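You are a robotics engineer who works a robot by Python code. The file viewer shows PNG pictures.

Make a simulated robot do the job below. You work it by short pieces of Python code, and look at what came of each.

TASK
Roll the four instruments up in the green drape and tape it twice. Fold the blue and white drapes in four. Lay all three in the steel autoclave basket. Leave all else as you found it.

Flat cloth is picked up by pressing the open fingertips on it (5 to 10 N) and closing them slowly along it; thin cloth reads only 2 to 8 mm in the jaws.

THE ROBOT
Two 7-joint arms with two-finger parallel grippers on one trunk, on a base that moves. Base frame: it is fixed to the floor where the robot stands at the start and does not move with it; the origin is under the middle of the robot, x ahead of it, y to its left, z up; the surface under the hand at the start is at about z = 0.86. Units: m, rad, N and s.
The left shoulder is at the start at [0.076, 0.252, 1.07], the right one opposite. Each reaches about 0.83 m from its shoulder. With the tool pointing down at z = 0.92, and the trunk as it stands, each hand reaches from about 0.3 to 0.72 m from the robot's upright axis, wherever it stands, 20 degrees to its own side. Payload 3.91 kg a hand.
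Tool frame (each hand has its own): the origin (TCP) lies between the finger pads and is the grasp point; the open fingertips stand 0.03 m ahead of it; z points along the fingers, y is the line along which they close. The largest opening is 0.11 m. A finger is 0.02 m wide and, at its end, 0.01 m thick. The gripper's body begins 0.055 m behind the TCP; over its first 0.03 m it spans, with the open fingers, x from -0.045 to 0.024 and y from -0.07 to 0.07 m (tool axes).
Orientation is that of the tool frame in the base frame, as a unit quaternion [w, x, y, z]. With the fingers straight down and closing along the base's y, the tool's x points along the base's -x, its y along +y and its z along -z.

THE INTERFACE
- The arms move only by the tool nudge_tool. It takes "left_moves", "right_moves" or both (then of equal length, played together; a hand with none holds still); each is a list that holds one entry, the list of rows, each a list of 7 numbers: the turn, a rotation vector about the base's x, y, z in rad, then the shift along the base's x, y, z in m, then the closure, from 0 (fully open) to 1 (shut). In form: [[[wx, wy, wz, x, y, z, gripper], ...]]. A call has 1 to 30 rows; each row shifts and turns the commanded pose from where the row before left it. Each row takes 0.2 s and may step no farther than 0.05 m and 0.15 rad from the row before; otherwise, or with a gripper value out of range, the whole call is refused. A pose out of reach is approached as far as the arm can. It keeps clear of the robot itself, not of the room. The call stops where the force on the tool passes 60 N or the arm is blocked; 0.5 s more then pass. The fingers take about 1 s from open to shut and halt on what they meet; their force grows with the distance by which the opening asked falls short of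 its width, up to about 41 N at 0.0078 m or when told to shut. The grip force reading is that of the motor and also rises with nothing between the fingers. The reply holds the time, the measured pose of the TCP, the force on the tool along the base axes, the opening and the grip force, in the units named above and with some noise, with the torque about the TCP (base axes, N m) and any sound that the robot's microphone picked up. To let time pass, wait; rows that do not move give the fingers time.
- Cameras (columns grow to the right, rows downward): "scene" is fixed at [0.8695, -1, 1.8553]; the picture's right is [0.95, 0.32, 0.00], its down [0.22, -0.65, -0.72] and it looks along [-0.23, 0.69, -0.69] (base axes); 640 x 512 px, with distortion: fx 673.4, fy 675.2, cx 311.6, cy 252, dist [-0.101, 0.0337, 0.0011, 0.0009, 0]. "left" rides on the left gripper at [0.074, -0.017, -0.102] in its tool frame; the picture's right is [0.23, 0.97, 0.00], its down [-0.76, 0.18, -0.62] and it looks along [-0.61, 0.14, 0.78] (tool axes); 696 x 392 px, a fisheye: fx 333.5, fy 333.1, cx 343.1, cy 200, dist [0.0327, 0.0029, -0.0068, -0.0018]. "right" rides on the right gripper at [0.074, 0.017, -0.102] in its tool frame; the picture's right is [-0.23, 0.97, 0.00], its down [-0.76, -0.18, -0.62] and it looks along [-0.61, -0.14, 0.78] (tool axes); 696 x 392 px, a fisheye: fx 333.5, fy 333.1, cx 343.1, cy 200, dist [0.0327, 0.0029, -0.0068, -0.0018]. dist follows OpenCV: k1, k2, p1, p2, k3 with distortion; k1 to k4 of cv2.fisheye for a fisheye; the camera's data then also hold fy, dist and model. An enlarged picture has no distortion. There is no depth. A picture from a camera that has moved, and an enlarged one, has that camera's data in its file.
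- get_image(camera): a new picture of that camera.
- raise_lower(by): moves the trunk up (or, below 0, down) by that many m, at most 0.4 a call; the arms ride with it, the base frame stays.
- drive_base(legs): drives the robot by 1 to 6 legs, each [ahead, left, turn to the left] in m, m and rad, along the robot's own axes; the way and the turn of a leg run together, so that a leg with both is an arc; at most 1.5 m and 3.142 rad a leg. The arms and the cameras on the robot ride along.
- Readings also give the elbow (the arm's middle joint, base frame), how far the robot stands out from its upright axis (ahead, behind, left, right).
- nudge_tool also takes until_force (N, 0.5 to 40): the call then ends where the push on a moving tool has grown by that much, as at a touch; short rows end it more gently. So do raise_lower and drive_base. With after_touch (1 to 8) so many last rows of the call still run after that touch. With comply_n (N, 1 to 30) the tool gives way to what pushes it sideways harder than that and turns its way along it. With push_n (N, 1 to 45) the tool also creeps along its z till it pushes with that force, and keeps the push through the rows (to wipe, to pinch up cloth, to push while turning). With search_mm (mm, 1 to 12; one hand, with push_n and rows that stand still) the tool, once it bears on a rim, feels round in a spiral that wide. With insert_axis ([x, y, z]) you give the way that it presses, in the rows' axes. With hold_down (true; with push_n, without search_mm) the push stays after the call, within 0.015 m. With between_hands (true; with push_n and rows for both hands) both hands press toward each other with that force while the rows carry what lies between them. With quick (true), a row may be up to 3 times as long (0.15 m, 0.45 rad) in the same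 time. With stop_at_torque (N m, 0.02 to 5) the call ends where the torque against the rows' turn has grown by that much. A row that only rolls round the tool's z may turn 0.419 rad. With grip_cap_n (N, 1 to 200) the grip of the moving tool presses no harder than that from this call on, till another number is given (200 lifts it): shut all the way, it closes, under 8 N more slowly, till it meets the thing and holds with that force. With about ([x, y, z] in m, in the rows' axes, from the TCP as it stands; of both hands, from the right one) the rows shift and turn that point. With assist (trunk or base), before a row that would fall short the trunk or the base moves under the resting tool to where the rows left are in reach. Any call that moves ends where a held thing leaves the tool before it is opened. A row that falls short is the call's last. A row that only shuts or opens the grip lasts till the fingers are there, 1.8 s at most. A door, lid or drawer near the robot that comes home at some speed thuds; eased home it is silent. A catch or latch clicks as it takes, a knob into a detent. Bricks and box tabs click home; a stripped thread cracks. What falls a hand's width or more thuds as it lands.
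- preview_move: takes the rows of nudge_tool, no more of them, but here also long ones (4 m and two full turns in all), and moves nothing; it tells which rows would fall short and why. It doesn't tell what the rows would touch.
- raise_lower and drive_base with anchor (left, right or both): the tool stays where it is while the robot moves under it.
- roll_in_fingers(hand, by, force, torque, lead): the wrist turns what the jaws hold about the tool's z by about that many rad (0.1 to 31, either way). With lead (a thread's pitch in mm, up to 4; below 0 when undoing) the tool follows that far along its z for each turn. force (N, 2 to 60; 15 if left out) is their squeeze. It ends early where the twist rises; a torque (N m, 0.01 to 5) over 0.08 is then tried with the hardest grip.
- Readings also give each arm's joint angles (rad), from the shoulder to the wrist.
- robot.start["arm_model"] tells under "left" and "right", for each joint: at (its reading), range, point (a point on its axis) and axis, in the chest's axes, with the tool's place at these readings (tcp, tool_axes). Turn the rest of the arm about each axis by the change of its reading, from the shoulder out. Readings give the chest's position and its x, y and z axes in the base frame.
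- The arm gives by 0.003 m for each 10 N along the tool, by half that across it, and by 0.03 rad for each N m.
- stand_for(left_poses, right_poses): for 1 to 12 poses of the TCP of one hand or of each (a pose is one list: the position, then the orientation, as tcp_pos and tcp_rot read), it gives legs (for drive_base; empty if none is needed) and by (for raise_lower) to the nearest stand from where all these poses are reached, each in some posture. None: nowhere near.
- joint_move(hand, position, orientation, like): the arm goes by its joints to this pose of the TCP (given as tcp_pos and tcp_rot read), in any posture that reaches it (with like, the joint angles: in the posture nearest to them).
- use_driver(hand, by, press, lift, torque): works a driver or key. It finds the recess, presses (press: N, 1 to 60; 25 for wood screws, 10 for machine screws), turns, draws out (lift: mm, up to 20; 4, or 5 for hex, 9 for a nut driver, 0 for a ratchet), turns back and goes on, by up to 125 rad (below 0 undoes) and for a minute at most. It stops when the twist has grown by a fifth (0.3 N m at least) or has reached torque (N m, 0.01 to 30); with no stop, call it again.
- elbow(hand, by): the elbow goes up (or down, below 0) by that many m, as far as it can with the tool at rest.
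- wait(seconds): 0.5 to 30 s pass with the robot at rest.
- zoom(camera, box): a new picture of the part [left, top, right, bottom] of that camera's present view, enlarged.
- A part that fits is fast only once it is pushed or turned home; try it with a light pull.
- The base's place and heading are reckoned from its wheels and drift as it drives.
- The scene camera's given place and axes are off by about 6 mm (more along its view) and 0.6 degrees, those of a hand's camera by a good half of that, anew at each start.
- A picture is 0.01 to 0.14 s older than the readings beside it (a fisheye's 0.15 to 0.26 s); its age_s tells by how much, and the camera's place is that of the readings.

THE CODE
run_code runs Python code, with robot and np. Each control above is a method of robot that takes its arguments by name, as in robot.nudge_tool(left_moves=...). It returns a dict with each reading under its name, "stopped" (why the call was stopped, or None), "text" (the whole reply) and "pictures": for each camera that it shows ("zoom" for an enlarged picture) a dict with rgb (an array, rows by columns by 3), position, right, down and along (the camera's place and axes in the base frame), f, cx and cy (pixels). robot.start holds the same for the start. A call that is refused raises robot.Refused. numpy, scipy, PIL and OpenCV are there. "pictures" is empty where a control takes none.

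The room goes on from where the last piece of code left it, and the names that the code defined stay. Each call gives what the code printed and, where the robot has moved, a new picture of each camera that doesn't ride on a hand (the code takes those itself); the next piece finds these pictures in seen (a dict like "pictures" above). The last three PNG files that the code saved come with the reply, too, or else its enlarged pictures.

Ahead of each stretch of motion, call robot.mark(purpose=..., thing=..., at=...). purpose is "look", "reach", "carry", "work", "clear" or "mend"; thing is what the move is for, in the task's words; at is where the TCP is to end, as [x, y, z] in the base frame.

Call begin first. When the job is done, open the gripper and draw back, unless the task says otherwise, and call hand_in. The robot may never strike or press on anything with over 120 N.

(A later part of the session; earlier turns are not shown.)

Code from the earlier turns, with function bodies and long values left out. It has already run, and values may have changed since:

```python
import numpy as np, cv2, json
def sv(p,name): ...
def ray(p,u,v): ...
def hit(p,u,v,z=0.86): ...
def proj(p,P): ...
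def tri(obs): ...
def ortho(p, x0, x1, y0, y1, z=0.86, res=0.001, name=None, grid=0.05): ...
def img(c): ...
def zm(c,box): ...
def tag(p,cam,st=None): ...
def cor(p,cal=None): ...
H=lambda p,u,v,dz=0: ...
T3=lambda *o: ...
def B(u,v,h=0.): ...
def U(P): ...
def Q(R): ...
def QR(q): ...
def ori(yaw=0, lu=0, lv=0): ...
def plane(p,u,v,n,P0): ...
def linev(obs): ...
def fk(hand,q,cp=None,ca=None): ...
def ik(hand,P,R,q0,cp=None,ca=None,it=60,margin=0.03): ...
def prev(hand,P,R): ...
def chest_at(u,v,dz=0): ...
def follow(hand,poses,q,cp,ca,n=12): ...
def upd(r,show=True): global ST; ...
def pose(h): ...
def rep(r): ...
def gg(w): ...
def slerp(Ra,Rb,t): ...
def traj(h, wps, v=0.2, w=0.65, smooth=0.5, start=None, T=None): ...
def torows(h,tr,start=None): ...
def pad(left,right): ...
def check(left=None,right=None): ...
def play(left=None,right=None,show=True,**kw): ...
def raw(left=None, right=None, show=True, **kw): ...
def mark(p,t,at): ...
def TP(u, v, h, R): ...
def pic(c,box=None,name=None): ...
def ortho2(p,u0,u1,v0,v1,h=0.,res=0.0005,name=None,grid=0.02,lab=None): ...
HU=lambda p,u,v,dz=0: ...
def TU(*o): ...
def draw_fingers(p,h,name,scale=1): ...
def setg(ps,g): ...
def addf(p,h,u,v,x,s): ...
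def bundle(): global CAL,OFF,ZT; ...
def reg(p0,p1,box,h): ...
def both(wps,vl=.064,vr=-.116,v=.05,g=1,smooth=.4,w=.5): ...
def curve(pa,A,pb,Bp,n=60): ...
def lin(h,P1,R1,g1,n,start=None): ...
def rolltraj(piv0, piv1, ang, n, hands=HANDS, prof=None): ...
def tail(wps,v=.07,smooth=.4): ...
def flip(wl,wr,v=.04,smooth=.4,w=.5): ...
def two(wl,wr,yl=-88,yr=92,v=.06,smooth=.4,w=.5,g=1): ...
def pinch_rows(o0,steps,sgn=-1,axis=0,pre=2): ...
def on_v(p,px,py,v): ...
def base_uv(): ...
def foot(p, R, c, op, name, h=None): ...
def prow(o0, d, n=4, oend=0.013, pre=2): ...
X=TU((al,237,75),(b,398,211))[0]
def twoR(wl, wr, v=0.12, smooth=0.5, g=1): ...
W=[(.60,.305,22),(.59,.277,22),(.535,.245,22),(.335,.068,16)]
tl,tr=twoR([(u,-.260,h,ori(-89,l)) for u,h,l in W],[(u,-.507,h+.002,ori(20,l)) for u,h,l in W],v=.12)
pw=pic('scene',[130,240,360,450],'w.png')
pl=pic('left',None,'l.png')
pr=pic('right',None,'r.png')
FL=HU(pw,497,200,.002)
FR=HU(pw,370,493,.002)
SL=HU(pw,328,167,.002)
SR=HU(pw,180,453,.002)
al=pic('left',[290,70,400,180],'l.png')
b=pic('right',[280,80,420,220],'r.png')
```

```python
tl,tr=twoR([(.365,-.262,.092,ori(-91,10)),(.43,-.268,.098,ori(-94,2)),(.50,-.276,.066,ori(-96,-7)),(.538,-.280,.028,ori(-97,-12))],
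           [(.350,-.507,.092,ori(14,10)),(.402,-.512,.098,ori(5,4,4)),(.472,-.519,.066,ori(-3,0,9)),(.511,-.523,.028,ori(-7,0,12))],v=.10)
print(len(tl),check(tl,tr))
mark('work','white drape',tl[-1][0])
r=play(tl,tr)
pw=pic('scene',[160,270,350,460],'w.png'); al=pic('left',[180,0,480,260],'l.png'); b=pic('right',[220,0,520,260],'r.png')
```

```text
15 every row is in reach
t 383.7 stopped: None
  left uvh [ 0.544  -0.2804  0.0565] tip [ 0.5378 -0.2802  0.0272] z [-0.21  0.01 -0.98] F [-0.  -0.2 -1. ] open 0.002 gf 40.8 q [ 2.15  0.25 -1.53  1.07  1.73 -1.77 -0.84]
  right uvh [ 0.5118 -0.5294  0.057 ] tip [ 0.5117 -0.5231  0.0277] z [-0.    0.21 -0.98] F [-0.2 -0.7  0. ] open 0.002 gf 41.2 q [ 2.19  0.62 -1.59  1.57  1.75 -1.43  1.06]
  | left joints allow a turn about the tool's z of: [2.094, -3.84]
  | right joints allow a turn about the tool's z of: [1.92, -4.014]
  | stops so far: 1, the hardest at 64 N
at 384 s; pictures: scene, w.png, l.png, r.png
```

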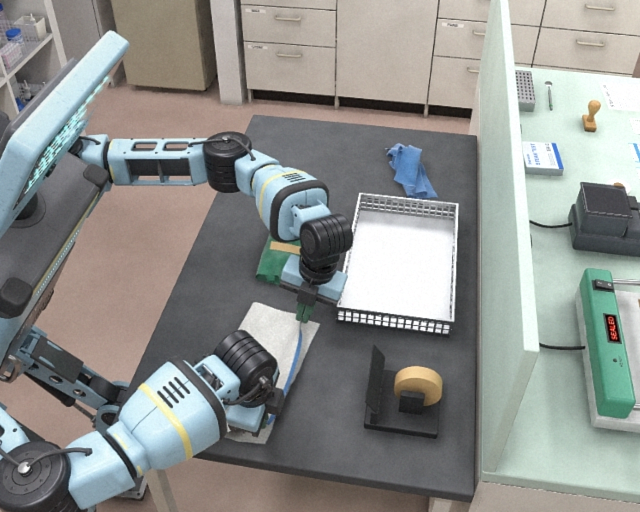

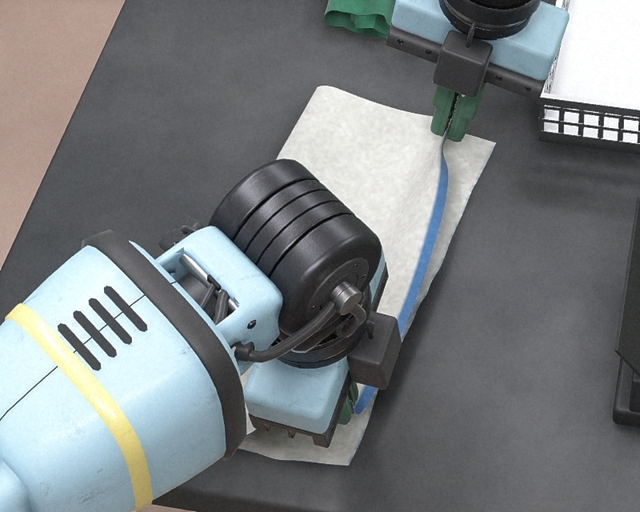

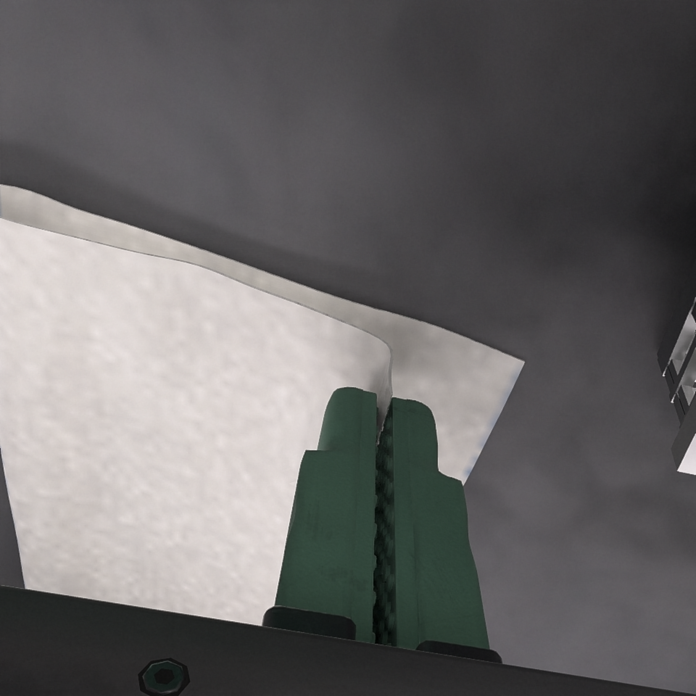

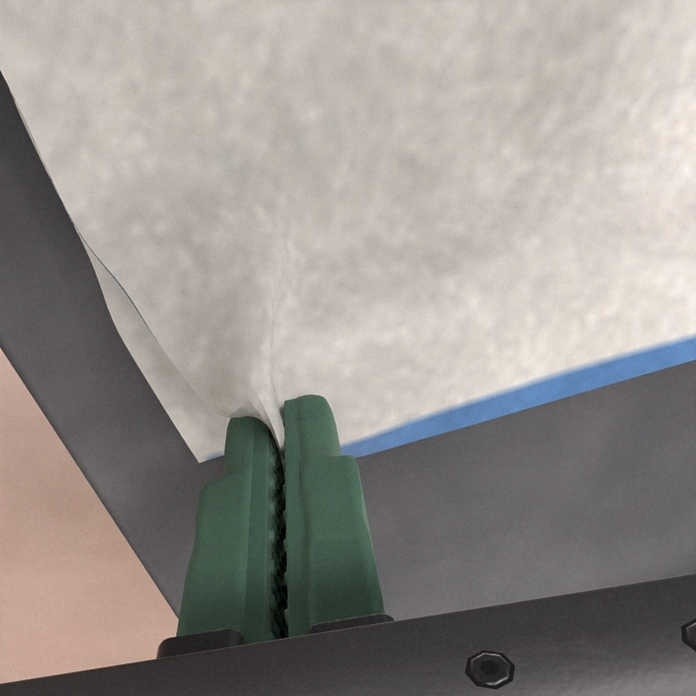

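```python
print('FL',HU(al,524,362,.002),HU(pw,495,143,.002),TU((al,524,362),(pw,495,143)))
print('FR',HU(b,199,462,.002),HU(pw,349,465,.002),TU((b,199,462),(pw,349,465)))
print('lower left edge',HU(al,300,290,.002),HU(al,100,217,.002),'upper left edge',HU(al,200,265,.010),HU(al,60,234,.014))
for p in[(440,190),(428,260),(402,325),(362,405)]: print('blue',HU(pw,*p,.012),HU(pw,*p,.02))
for p in[(465,200),(435,280),(395,350)]: print('far edge',HU(pw,*p,.002))
```

```text
FL [ 0.5684 -0.2671  0.002 ] [ 0.5704 -0.2683  0.002 ] (array([ 0.5694, -0.2674,  0.0008]), array([0.0009, 0.0009]))
FR [ 0.5218 -0.5475  0.002 ] [ 0.5249 -0.5433  0.002 ] (array([ 0.5235, -0.5458,  0.0027]), array([0.0025, 0.0025]))
lower left edge [ 0.5104 -0.2597  0.002 ] [ 0.4582 -0.2508  0.002 ] upper left edge [ 0.488  -0.2553  0.01  ] [ 0.4549 -0.2527  0.014 ]
blue [ 0.541  -0.3261  0.012 ] [ 0.5424 -0.3325  0.02  ]
blue [ 0.5445 -0.3874  0.012 ] [ 0.5459 -0.3933  0.02  ]
blue [ 0.5379 -0.4423  0.012 ] [ 0.5394 -0.4477  0.02  ]
blue [ 0.5253 -0.506   0.012 ] [ 0.5269 -0.511   0.02  ]
far edge [ 0.5584 -0.3241  0.002 ]
far edge [ 0.5507 -0.3958  0.002 ]
far edge [ 0.5356 -0.4555  0.002 ]
at 384 s; pictures: none, as the robot has not moved
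```

```python
RLa=ori(-97,-12); RRa=ori(-7,0,12)
tl,tr=twoR([(.553,-.282,.010,RLa)],[(.514,-.526,.010,RRa)],v=.04,smooth=.3)
play(tl,tr,show=False)
tl=traj('left',[(TP(.566,-.2835,.013,RLa),RLa,gg(.028),.02),(TP(.566,-.2835,.05,RLa),RLa,gg(.03),.08),(TP(.56,-.275,.10,ori(-97,-4)),ori(-97,-4),gg(.03),.1)],smooth=.3)
tr=traj('right',[(TP(.512,-.539,.013,RRa),RRa,gg(.028),.02),(TP(.512,-.539,.05,RRa),RRa,gg(.03),.08),(TP(.49,-.545,.10,ori(-7,0,4)),ori(-7,0,4),gg(.03),.1)],smooth=.3,T=len(tl)*.2)
mark('clear','white drape',tl[-1][0])
r=play(tl,tr)
pw=pic('scene',[160,270,350,460],'w.png'); pl=pic('left',None,'l.png'); pr=pic('right',None,'r.png')
```

```text
t 387.7 stopped: None
  left uvh [ 0.5627 -0.2742  0.1298] tip [ 0.5607 -0.2744  0.0999] z [-0.06 -0.   -1.  ] F [ 0.4  0.  -0.9] open 0.0286 gf 0.1 q [ 2.29  0.26 -1.52  1.08  1.72 -1.76 -0.85]
  right uvh [ 0.4897 -0.546   0.1302] tip [ 0.4898 -0.5441  0.1003] z [ 0.    0.07 -1.  ] F [-0.3 -0.3  0. ] open 0.029 gf 0.1 q [ 2.35  0.62 -1.57  1.63  1.79 -1.63  1.13]
  | left joints allow a turn about the tool's z of: [2.094, -3.84]
  | right joints allow a turn about the tool's z of: [1.92, -4.014]
  | stops so far: 1, the hardest at 64 N
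at 388 s; pictures: scene, w.png, l.png, r.png
```

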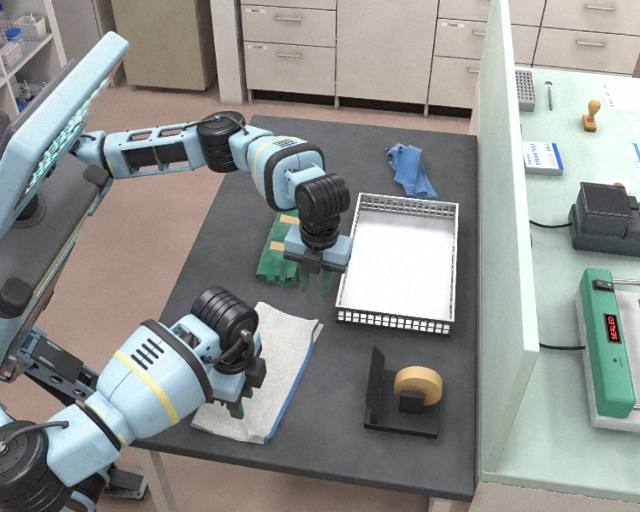

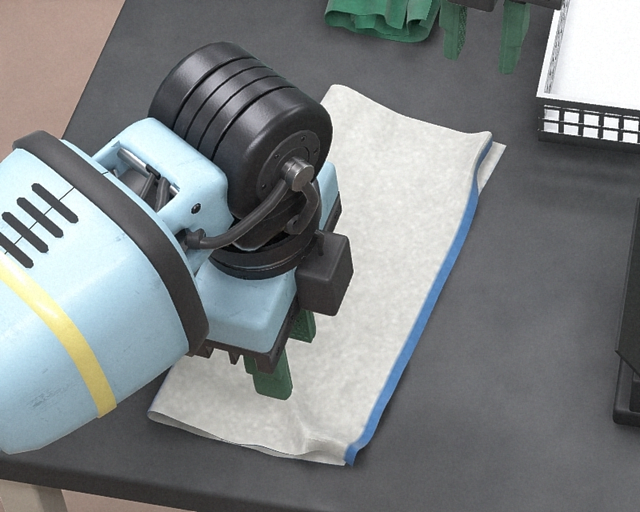

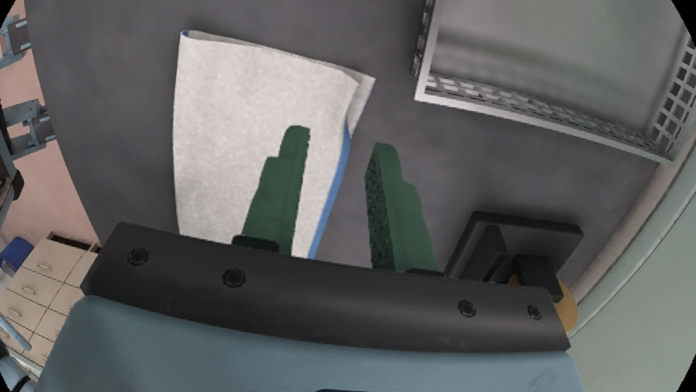

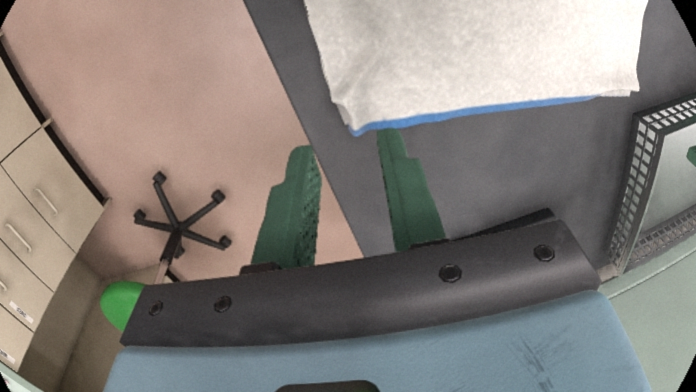

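```python
ps=pic('scene',[180,290,335,455],'w.png'); al=pic('left',[160,10,400,200],'l.png')
print('near-left',HU(pl,183,32,.008),HU(pw,333,86,.008),'far-left lower',HU(pl,375,78,.002),HU(pw,506,146,.002))
print('near-right',HU(pw,149,412,.008),'far-right',HU(pw,352,464,.003),HU(pr,354,135,.003))
for p in[(180,100),(174,170),(179,230)]: print('fold',HU(pl,*p,.008))
def fold2(du,dv,ln_near,ln_far,asg):
    s=[(.405,-.525),(.515,-.538)]; e=[(.447,-.262),(.557,-.277)]
    if asg==1: s,e=e,s
    out={}
    for k,(hand,yaw) in enumerate((('left',-7),('right',173)) if asg==2 else (('right',-7),('left',-187))):
        ln=ln_near if k==0 else ln_far; a_=np.array(s[k])-[du,dv]; b_=np.array(e[k])-[du,dv]
        y0={'left':-97,'right':-7}[hand]
        Rm=ori((yaw+y0)/2,0); R0_=ori(yaw,0); R1_=ori(yaw,ln/2); R2_=ori(yaw,ln)
        t0=U(pose(hand)[0])
        out[hand]=[(TP((t0[0]+a_[0])/2,(t0[1]+a_[1])/2,.12,Rm),Rm,1),(TP(*a_,.08,R0_),R0_,1),(TP(*a_,.003,R0_),R0_,1),(TP(*(a_+b_)/2,.09,R1_),R1_,1),(TP(*b_,.012,R2_),R2_,1)]
    return out
for asg in(2,1):
  for du,dv,ln,lf in((0,0,25,10),(.06,0,20,0),(.06,.04 if asg==2 else -.04,15,0)):
    o=fold2(du,dv,ln,lf,asg)
    print(asg,du,dv,ln,lf,robot.preview_move(**{h+'_moves':[torows(h,o[h])] for h in o})['text'])
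```

```text
near-left [ 0.4389 -0.2429  0.008 ] [ 0.4422 -0.2381  0.008 ] far-left lower [ 0.5771 -0.2678  0.002 ] [ 0.5788 -0.2698  0.002 ]
near-right [ 0.392  -0.5314  0.008 ] far-right [ 0.5268 -0.5429  0.003 ] [ 0.5296 -0.5459  0.003 ]
fold [ 0.4305 -0.2967  0.008 ]
fold [ 0.4124 -0.3654  0.008 ]
fold [ 0.4002 -0.4433  0.008 ]
2 0 0 25 10 every row is in reach
2 0.06 0 20 0 every row is in reach
2 0.06 0.04 15 0 left hand would fall short: row 2, 3 (row 2: the arm would meet the robot's body; short by 0.042 m and 0.175 rad; another posture of the arm reaches the last pose; with assist the robot looks for a place from which the rows are in reach)
1 0 0 25 10 left hand would fall short: row 3, 5 (row 3: the arm would meet the other arm; short by 0.055 m and 0.0 rad; no clear posture reaches the last pose from here; it does with the base 0.0 m ahead and -0.1 to the left; it does with the tool turned by [0.017, -0.524, -0.017] rad about the base axes; with assist the robot looks for a place from which the rows are in reach)
right hand would fall short: row 2, 3 (row 2: the arm would meet the other arm; short by 0.034 m and 0.0 rad; another posture of the arm reaches the last pose; with assist the robot looks for a place from which the rows are in reach)
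1 0.06 0 20 0 left hand would fall short: row 5 (row 5: the arm would meet the robot's body; short by 0.024 m and 0.0 rad; no clear posture reaches the last pose from here; it does with the base 0.1 m ahead and 0.0 to the left; it does with the tool turned by [0.017, -0.524, 0.0] rad about the base axes; with assist the robot looks for a place from which the rows are in reach)
1 0.06 -0.04 15 0 left hand would fall short: row 3 (row 3: the arm would meet the other arm; short by 0.047 m and 0.0 rad; the last pose is in reach with the trunk moved by -0.1 m; with assist the robot looks for a place from which the rows are in reach)
right hand would fall short: row 2, 3 (row 2: the arm would meet the robot's body; short by 0.017 m and 0.0 rad; another posture of the arm reaches the last pose; with assist the robot looks for a place from which the rows are in reach)
at 388 s; pictures: scene, w.png, l.png
```

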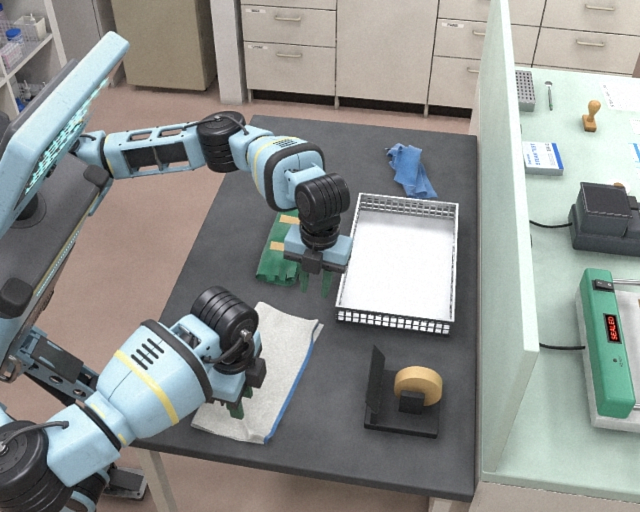

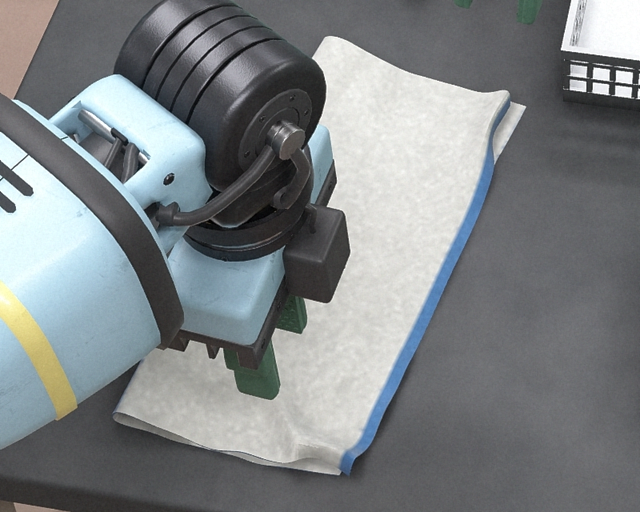

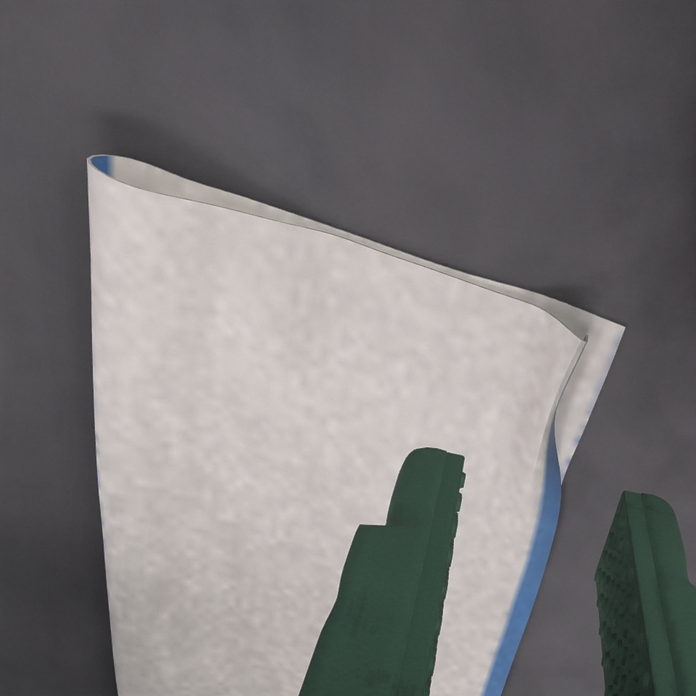

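```python
RN=ori(-6,0,2.3); RF=ori(174,0,2.3)
pn=(.4075,-.5235); pf=(.5175,-.5315)
tr=traj('right',[(TP(.505,-.54,.10,ori(60,0,3)),ori(60,0,3),gg(.031)),(TP(.5175,-.535,.085,ori(130,0,2.3)),ori(130,0,2.3),gg(.031)),(TP(*pf,.05,RF),RF,gg(.031))],w=.72,smooth=.3)
tl=traj('left',[(TP(.47,-.32,.11,ori(-60,0)),ori(-60,0),gg(.031)),(TP(.405,-.45,.09,ori(-20,0,2)),ori(-20,0,2),gg(.031)),(TP(*pn,.05,RN),RN,gg(.031),.12)],v=.15,smooth=.4,T=len(tr)*.2)
print(len(tl),len(tr),check(tl,tr))
mark('reach','white drape',TP(*pf,.003,RF))
r=play(tl,tr)
pw=pic('scene',[170,370,300,460],'w.png'); al=pic('left',[220,0,470,240],'l.png'); b=pic('right',[220,0,470,240],'r.png')
```

```text
24 24 every row is in reach
t 393.4 stopped: None
  left uvh [ 0.4071 -0.5257  0.0804] tip [ 0.407  -0.5247  0.0504] z [-0.    0.03 -1.  ] F [ 0.1 -0.  -0.9] open 0.0315 gf 0.1 q [ 2.19 -0.23 -1.46  1.2   1.59 -1.72  1.34]
  right uvh [ 0.5171 -0.5334  0.0803] tip [ 0.517  -0.5323  0.0504] z [-0.    0.03 -1.  ] F [-0.3 -0.5  0.2] open 0.0319 gf 0.1 q [ 2.2   0.54 -1.5   1.52  1.65 -1.66 -2.06]
  | left joints allow a turn about the tool's z of: [3.84, -1.571]
  | right joints allow a turn about the tool's z of: [2.793, -0.873]
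  | stops so far: 1, the hardest at 64 N
at 393 s; pictures: scene, w.png, l.png, r.png
```

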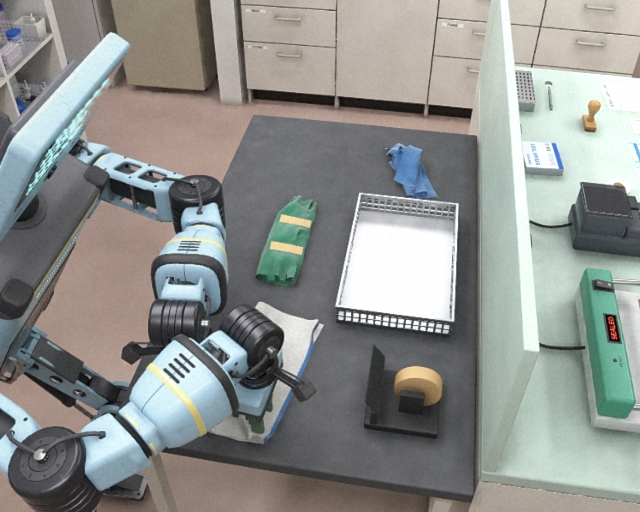

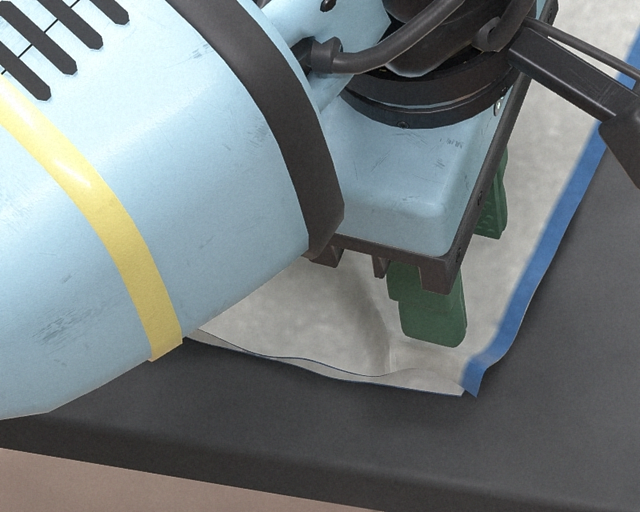

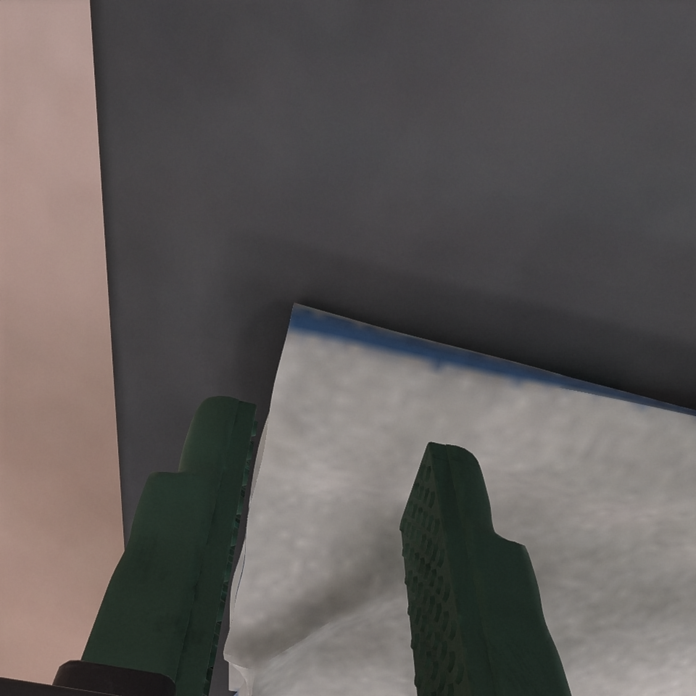

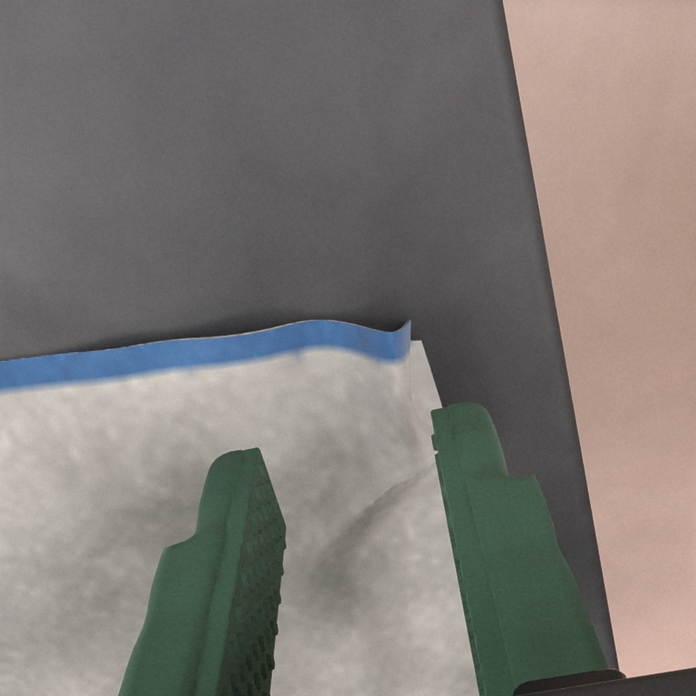

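```python
print('near corner',HU(al,295,304,.008),HU(al,272,390,.006),HU(al,253,480,.004))
print('far corner lower',HU(b,422,341,.002),HU(b,440,400,.002),'upper',HU(b,411,320,.008))
foot(al,RN,(*pn,.005),.031,'l.png'); foot(b,RF,(*pf,.004),.031,'r.png')
```

```text
near corner [ 0.3911 -0.5351  0.008 ] [ 0.4128 -0.5389  0.006 ] [ 0.4394 -0.5422  0.004 ]
far corner lower [ 0.519  -0.5481  0.002 ] [ 0.503  -0.5482  0.002 ] upper [ 0.527  -0.5475  0.008 ]
at 393 s; pictures: l.png, r.png
```

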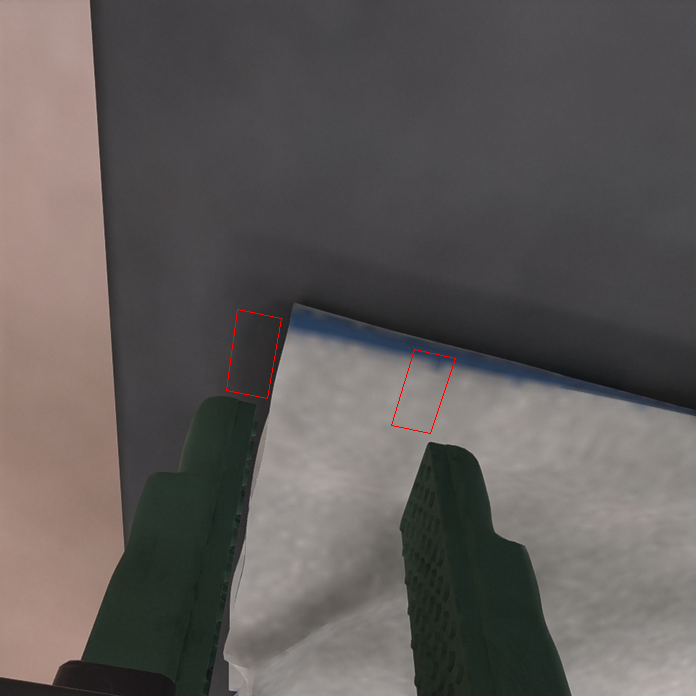

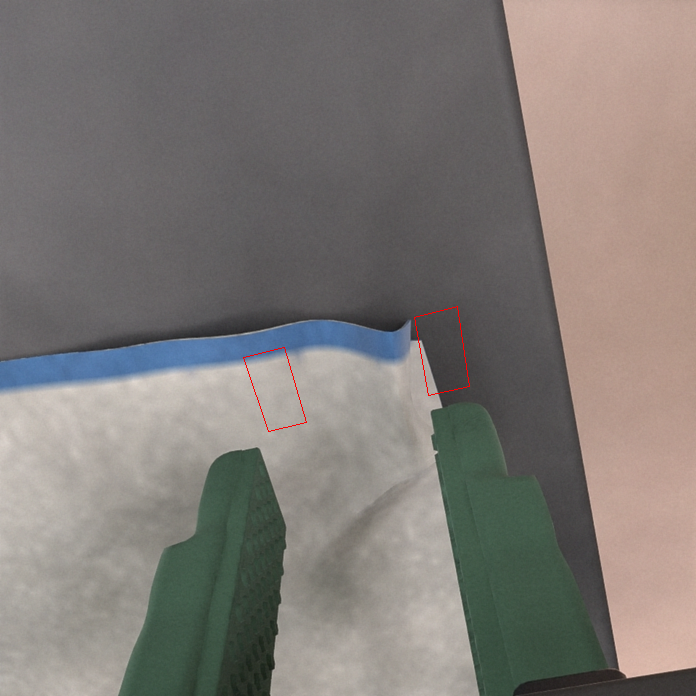

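```python
pn=(.4030,-.5245); pf=(.5122,-.5355)
tl=traj('left',[(TP(*pn,.028,RN),RN,gg(.033),.06),(TP(*pn,.0055,RN),RN,gg(.033),.035)],smooth=.3)
tr=traj('right',[(TP(*pf,.028,RF),RF,gg(.033),.06),(TP(*pf,.0035,RF),RF,gg(.033),.035)],smooth=.3)
print(check(tl,tr))
play(tl,tr,show=False)
d=(.105,.995,0)
r=raw(left=prow(.033,d,n=4),right=prow(.033,d,n=4),push_n=7,grip_cap_n=30)
al=pic('left',[260,60,440,220],'l.png'); b=pic('right',[260,60,440,220],'r.png'); pw=pic('scene',[205,395,285,455],'w.png')
```

```text
every row is in reach
t 397.9 stopped: None
  left uvh [ 0.4054 -0.5098  0.0365] tip [ 0.4055 -0.5084  0.0066] z [ 0.    0.05 -1.  ] F [ 2.8  0.7 12.6] open 0.002 gf 40.9 q [ 2.11 -0.18 -1.5   1.29  1.52 -1.68  1.37]
  right uvh [ 0.5132 -0.5213  0.031 ] tip [ 0.5134 -0.52    0.0011] z [ 0.01  0.04 -1.  ] F [-1.1 -0.8  7.4] open 0.0026 gf 25.0 q [ 2.1   0.53 -1.51  1.54  1.57 -1.58 -2.02]
  | left joints allow a turn about the tool's z of: [2.967, -1.571]
  | right joints allow a turn about the tool's z of: [4.887, -0.873]
  | stops so far: 1, the hardest at 64 N
at 398 s; pictures: scene, l.png, r.png, w.png
```

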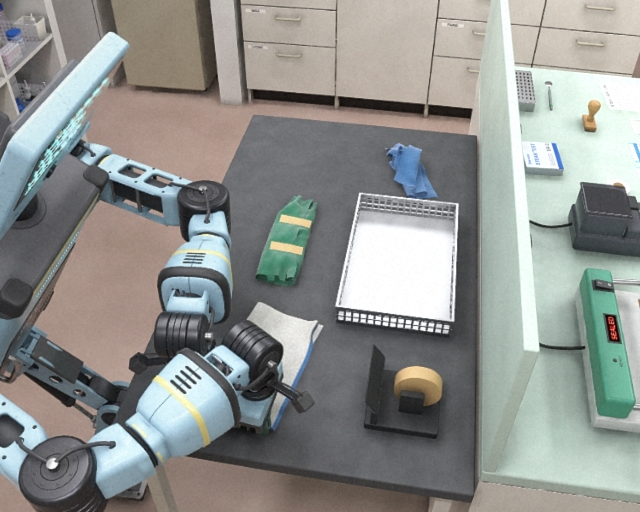

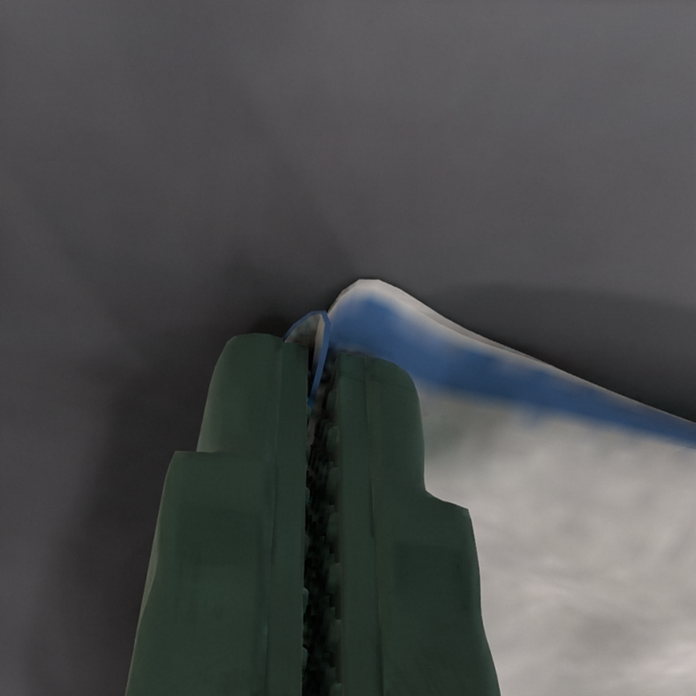

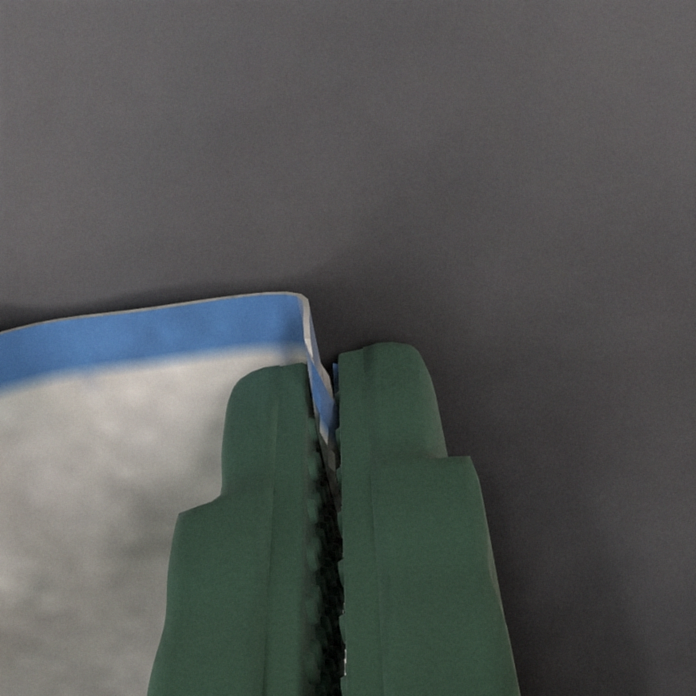

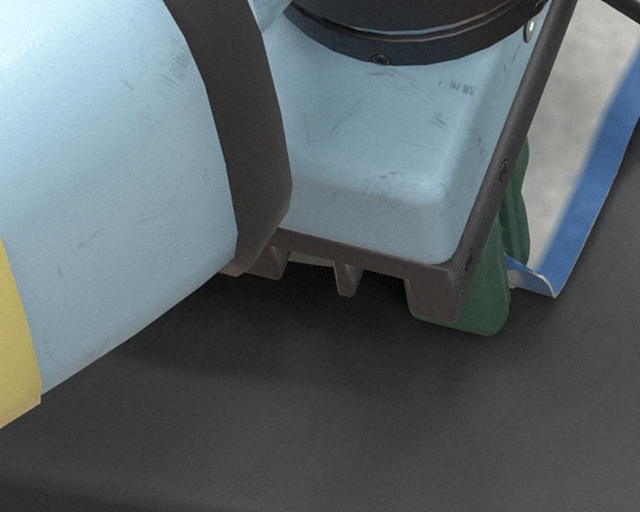

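```python
tl,tr=twoR([(.407,-.503,.03,RN),(.414,-.462,.075,ori(-7,6,0)),(.428,-.385,.098,ori(-8,14,0))],
           [(.515,-.515,.03,RF),(.522,-.476,.075,ori(173,2,0)),(.535,-.402,.098,ori(172,6,0))],v=.09)
print(len(tl),check(tl,tr))
mark('work','white drape',tr[-1][0])
r=play(tl,tr)
pw=pic('scene',[170,270,350,460],'w.png'); al=pic('left',[180,0,480,260],'l.png'); b=pic('right',[200,0,500,260],'r.png')
```

```text
12 every row is in reach
t 400.7 stopped: None
  left uvh [ 0.4205 -0.3858  0.1208] tip [ 0.4276 -0.3858  0.0917] z [ 0.24  0.   -0.97] F [ 0.1 -0.3 -0.9] open 0.002 gf 25.2 q [ 2.23  0.22 -1.42  1.8   1.47 -1.72  1.42]
  right uvh [ 0.5324 -0.4027  0.1246] tip [ 0.5355 -0.4026  0.0948] z [ 0.1   0.   -0.99] F [-0.5 -0.4  0.4] open 0.0026 gf 25.2 q [ 2.26  0.18 -1.48  1.28  1.58 -1.67 -1.92]
  | left joints allow a turn about the tool's z of: [2.967, -1.571]
  | right joints allow a turn about the tool's z of: [4.887, -1.047]
  | stops so far: 1, the hardest at 64 N
at 401 s; pictures: scene, w.png, l.png, r.png
```

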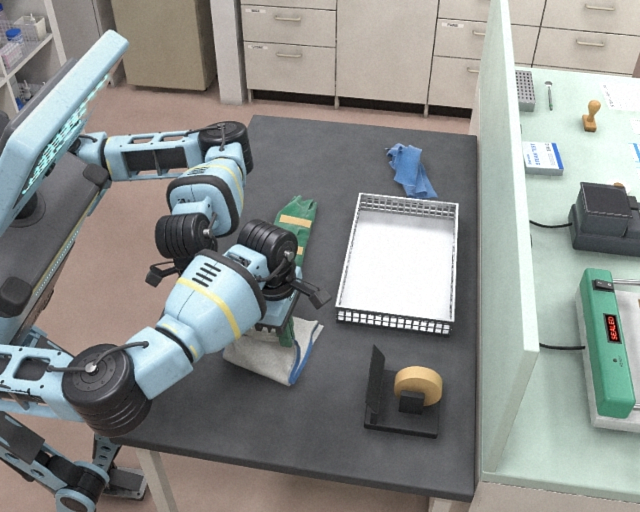

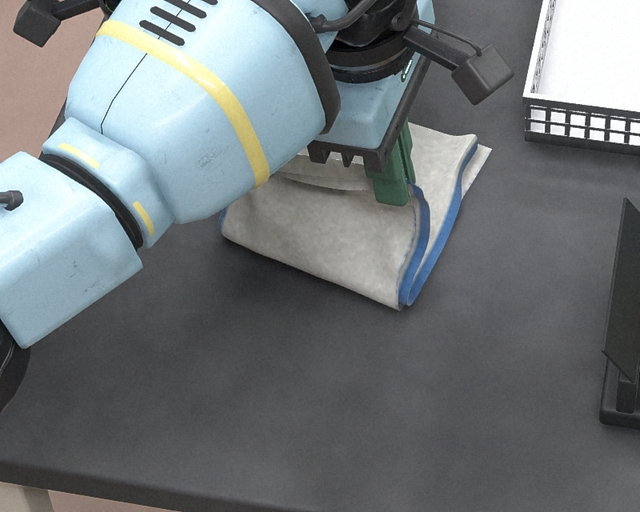

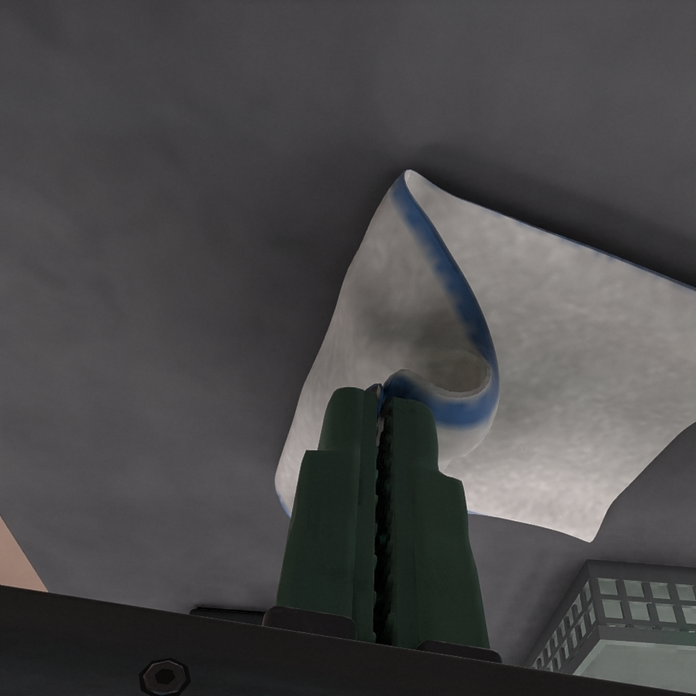

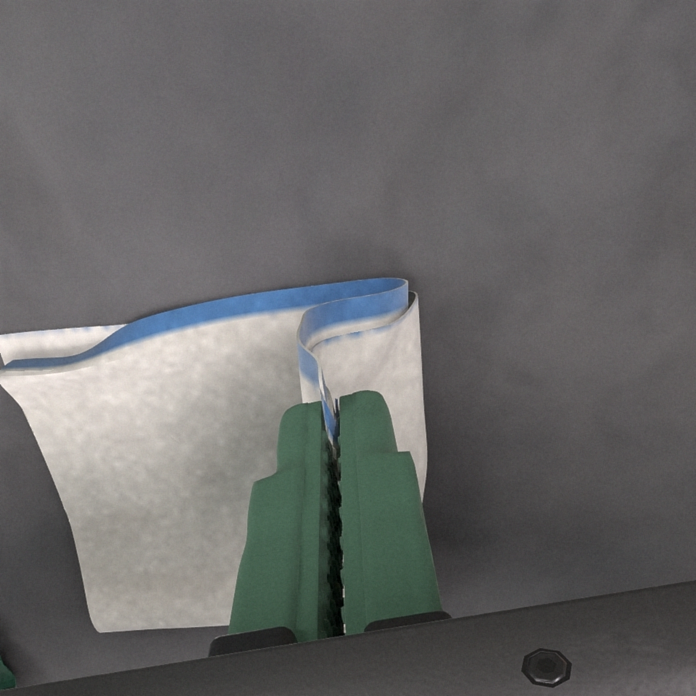

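```python
RN2=ori(-11,22,-10); RF2=ori(169,9,-6)
tl,tr=twoR([(.440,-.315,.078,ori(-10,19,-6)),(.449,-.270,.034,RN2)],
           [(.547,-.333,.078,ori(170,8,-3)),(.556,-.290,.034,RF2)],v=.08)
print(len(tl),check(tl,tr))
r=play(tl,tr)
pw=pic('scene',[190,270,350,420],'w.png'); al=pic('left',[160,0,480,260],'l.png'); b=pic('right',[220,0,540,260],'r.png')
```

```text
12 right hand would fall short: row 11, 12 (row 11: the arm would meet the robot's body; short by 0.009 m and 0.0 rad; no clear posture reaches the last pose from here; it does with the base 0.0 m ahead and 0.1 to the left; with assist the robot looks for a place from which the rows are in reach)
t 403.6 stopped: None
  left uvh [ 0.4373 -0.2672  0.064 ] tip [ 0.4484 -0.2723  0.0366] z [ 0.37 -0.17 -0.91] F [-0.4  0.4 -0.9] open 0.002 gf 25.1 q [ 2.06  0.7  -1.43  2.14  1.23 -1.46  1.23]
  right uvh [ 0.5495 -0.2962  0.0729] tip [ 0.5541 -0.2991  0.0434] z [ 0.15 -0.1  -0.98] F [-0.5 -0.5  0.2] open 0.0026 gf 25.4 q [ 2.21 -0.22 -1.56  0.82  1.45 -1.63 -1.92]
  | right hand out of reach, approached as far as the arm can: row 11 (row 11: the arm would meet the robot's body; short by 0.009 m and 0.0 rad)
  | left joints allow a turn about the tool's z of: [4.363, -2.094]
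  | right joints allow a turn about the tool's z of: [4.887, -0.698]
  | stops so far: 1, the hardest at 64 N
at 404 s; pictures: scene, w.png, l.png, r.png
```

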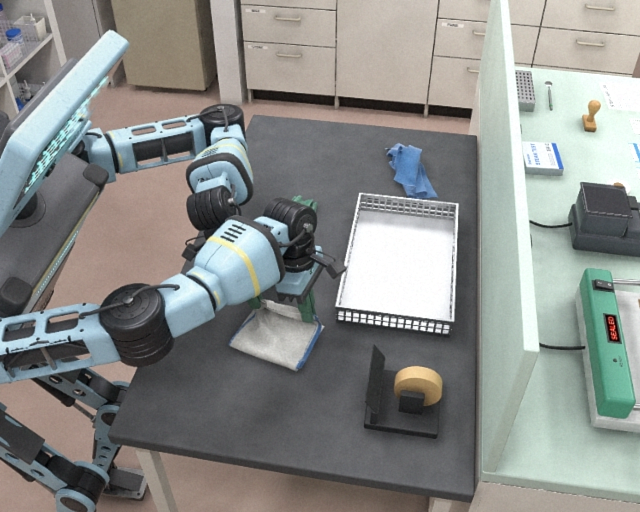

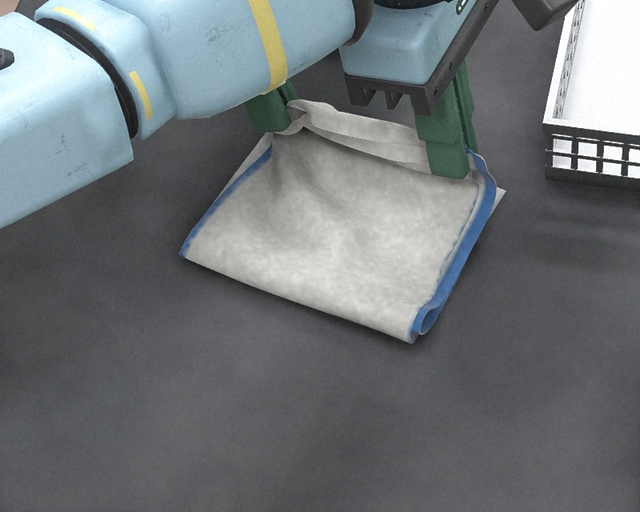

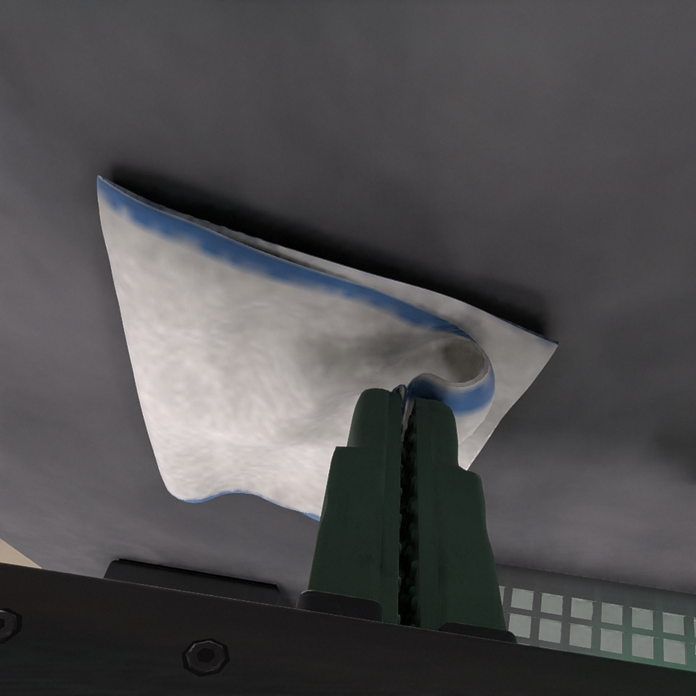

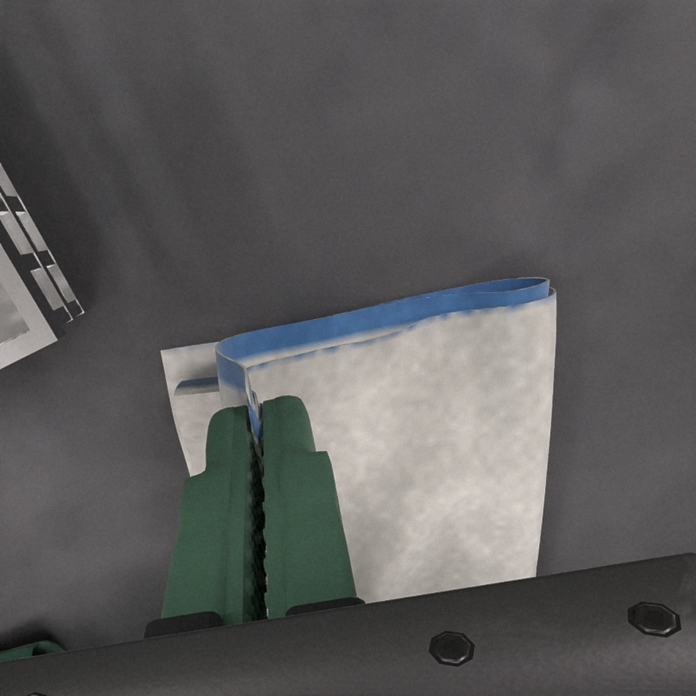

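```python
fn=TU((pw,180,254),(al,99,177)); ff=TU((pw,413,342),(b,556,293)); print(fn,ff)
ln=HU(al,558,344,.004); lf=HU(b,161,351,.002); print(ln,lf,HU(pw,507,190,.002))
print('near lower length',np.linalg.norm((fn[0]-ln)[:2]),'far lower length',np.linalg.norm((ff[0]-lf)[:2]))
print('curl',HU(al,493,385,.02),HU(al,493,385,.03))
```

```text
(array([ 0.4087, -0.3503,  0.0034]), array([0.0005, 0.0005])) (array([ 0.5476, -0.3906,  0.0085]), array([0.002, 0.002]))
[ 0.4441 -0.2363  0.004 ] [ 0.5791 -0.2766  0.002 ] [ 0.5809 -0.2725  0.002 ]
near lower length 0.11940803388365938 far lower length 0.11826742088176181
curl [ 0.4452 -0.2518  0.02  ] [ 0.4341 -0.2518  0.03  ]
at 404 s; pictures: none, as the robot has not moved
```

```python
RN2=ori(-13,18,-14); RF2=ori(167,8,-12)
tl,tr=twoR([(.440,-.315,.075,ori(-11,20,-8)),(.432,-.365,.092,ori(-11,17,-6)),(.435,-.340,.066,RN2),(.440,-.309,.032,RN2)],
           [(.546,-.340,.078,ori(169,8,-6)),(.538,-.390,.094,ori(169,8,-5)),(.541,-.367,.068,RF2),(.545,-.337,.032,RF2)],v=.08)
t=check(tl,tr); print(len(tl),t)
if t.startswith('every'):
    mark('mend','white drape',tr[-1][0])
    r=play(tl,tr)
    pw=pic('scene',[190,270,350,420],'w.png'); al=pic('left',[160,0,480,260],'l.png'); b=pic('right',[220,0,540,260],'r.png')
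```

```text
15 every row is in reach
t 407.0 stopped: None
  left uvh [ 0.4313 -0.3015  0.0596] tip [ 0.4402 -0.3087  0.0319] z [ 0.3  -0.24 -0.92] F [-0.2  1.  -0.9] open 0.002 gf 24.8 q [ 2.03  0.62 -1.4   2.09  1.29 -1.43  1.19]
  right uvh [ 0.5405 -0.3316  0.0603] tip [ 0.5447 -0.3377  0.0313] z [ 0.14 -0.2  -0.97] F [-0.5 -0.5  0.3] open 0.0026 gf 25.0 q [ 2.21 -0.15 -1.62  0.95  1.45 -1.69 -1.82]
  | left joints allow a turn about the tool's z of: [2.967, -1.92]
  | right joints allow a turn about the tool's z of: [4.887, -1.047]
  | stops so far: 1, the hardest at 64 N
at 407 s; pictures: scene, w.png, l.png, r.png
```

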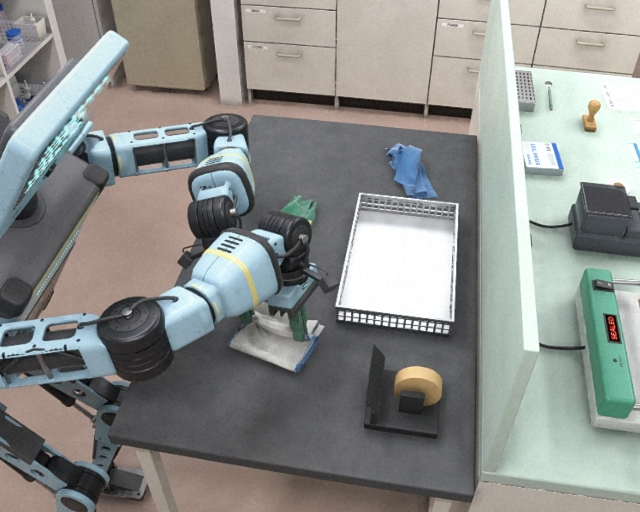

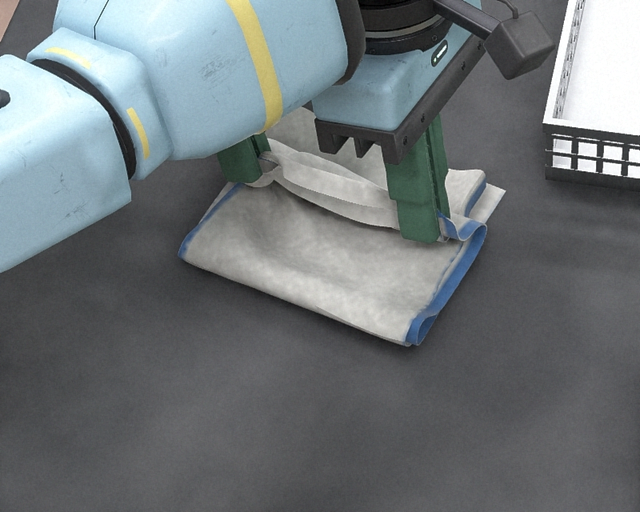

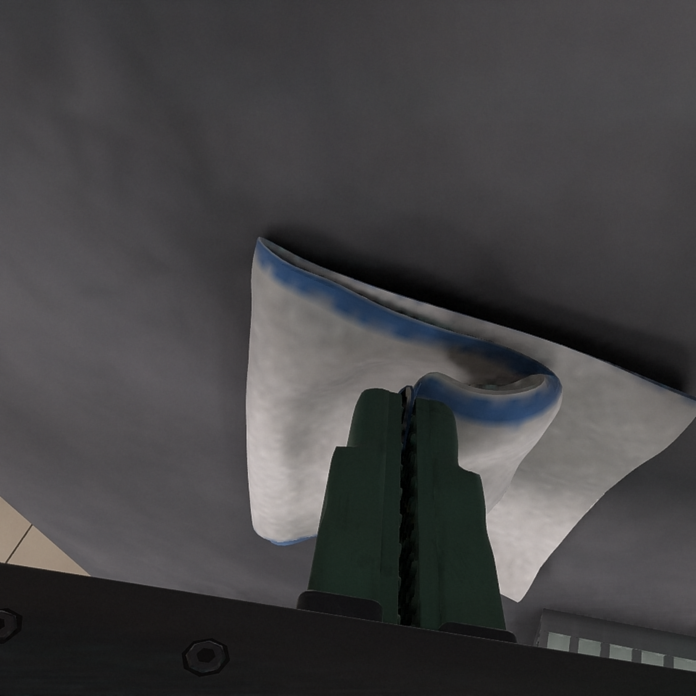

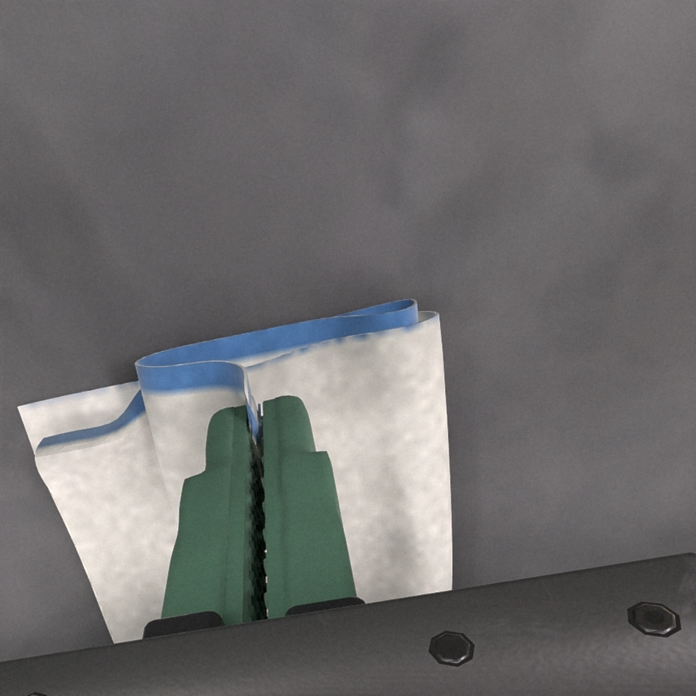

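```python
def foldpath(Ln,Lf,ang,pts,tn=.015,tf=.017,ln=18,lf=8):
    a_=np.radians(ang); et=np.array([np.cos(a_),np.sin(a_)]); es=np.array([-np.sin(a_),np.cos(a_)]); wl=[];wr=[]
    for s,h,lv in pts:
        n=np.array(Ln)+tn*et-s*es; f=np.array(Lf)-tf*et-s*es
        wl.append((*n,h,ori(ang,ln,lv))); wr.append((*f,h,ori(180+ang,lf,lv)))
    return wl,wr
wl,wr=foldpath((.444,-.236),(.580,-.275),-16,[(.105,.105,-8),(.165,.108,-2),(.205,.088,0),(.150,.112,-4),(.095,.095,-12),(.064,.040,-14)],ln=12,lf=5)
tl,tr=twoR(wl,wr,v=.09,smooth=.4)
t=check(tl,tr); print(len(tl),t)
if t.startswith('every'):
    r=play(tl,tr)
    pw=pic('scene',[190,270,350,420],'w.png'); al=pic('left',[160,0,480,260],'l.png'); b=pic('right',[220,0,540,260],'r.png')
```

```text
24 right hand would fall short: row 23 (row 23: the arm would meet the robot's body; short by 0.008 m and 0.0 rad; no clear posture reaches the last pose from here; it does with the base 0.071 m ahead and 0.071 to the left; it does with the tool turned by [0.262, -0.035, 0.035] rad about the base axes; with assist the robot looks for a place from which the rows are in reach)
at 407 s; pictures: scene
```

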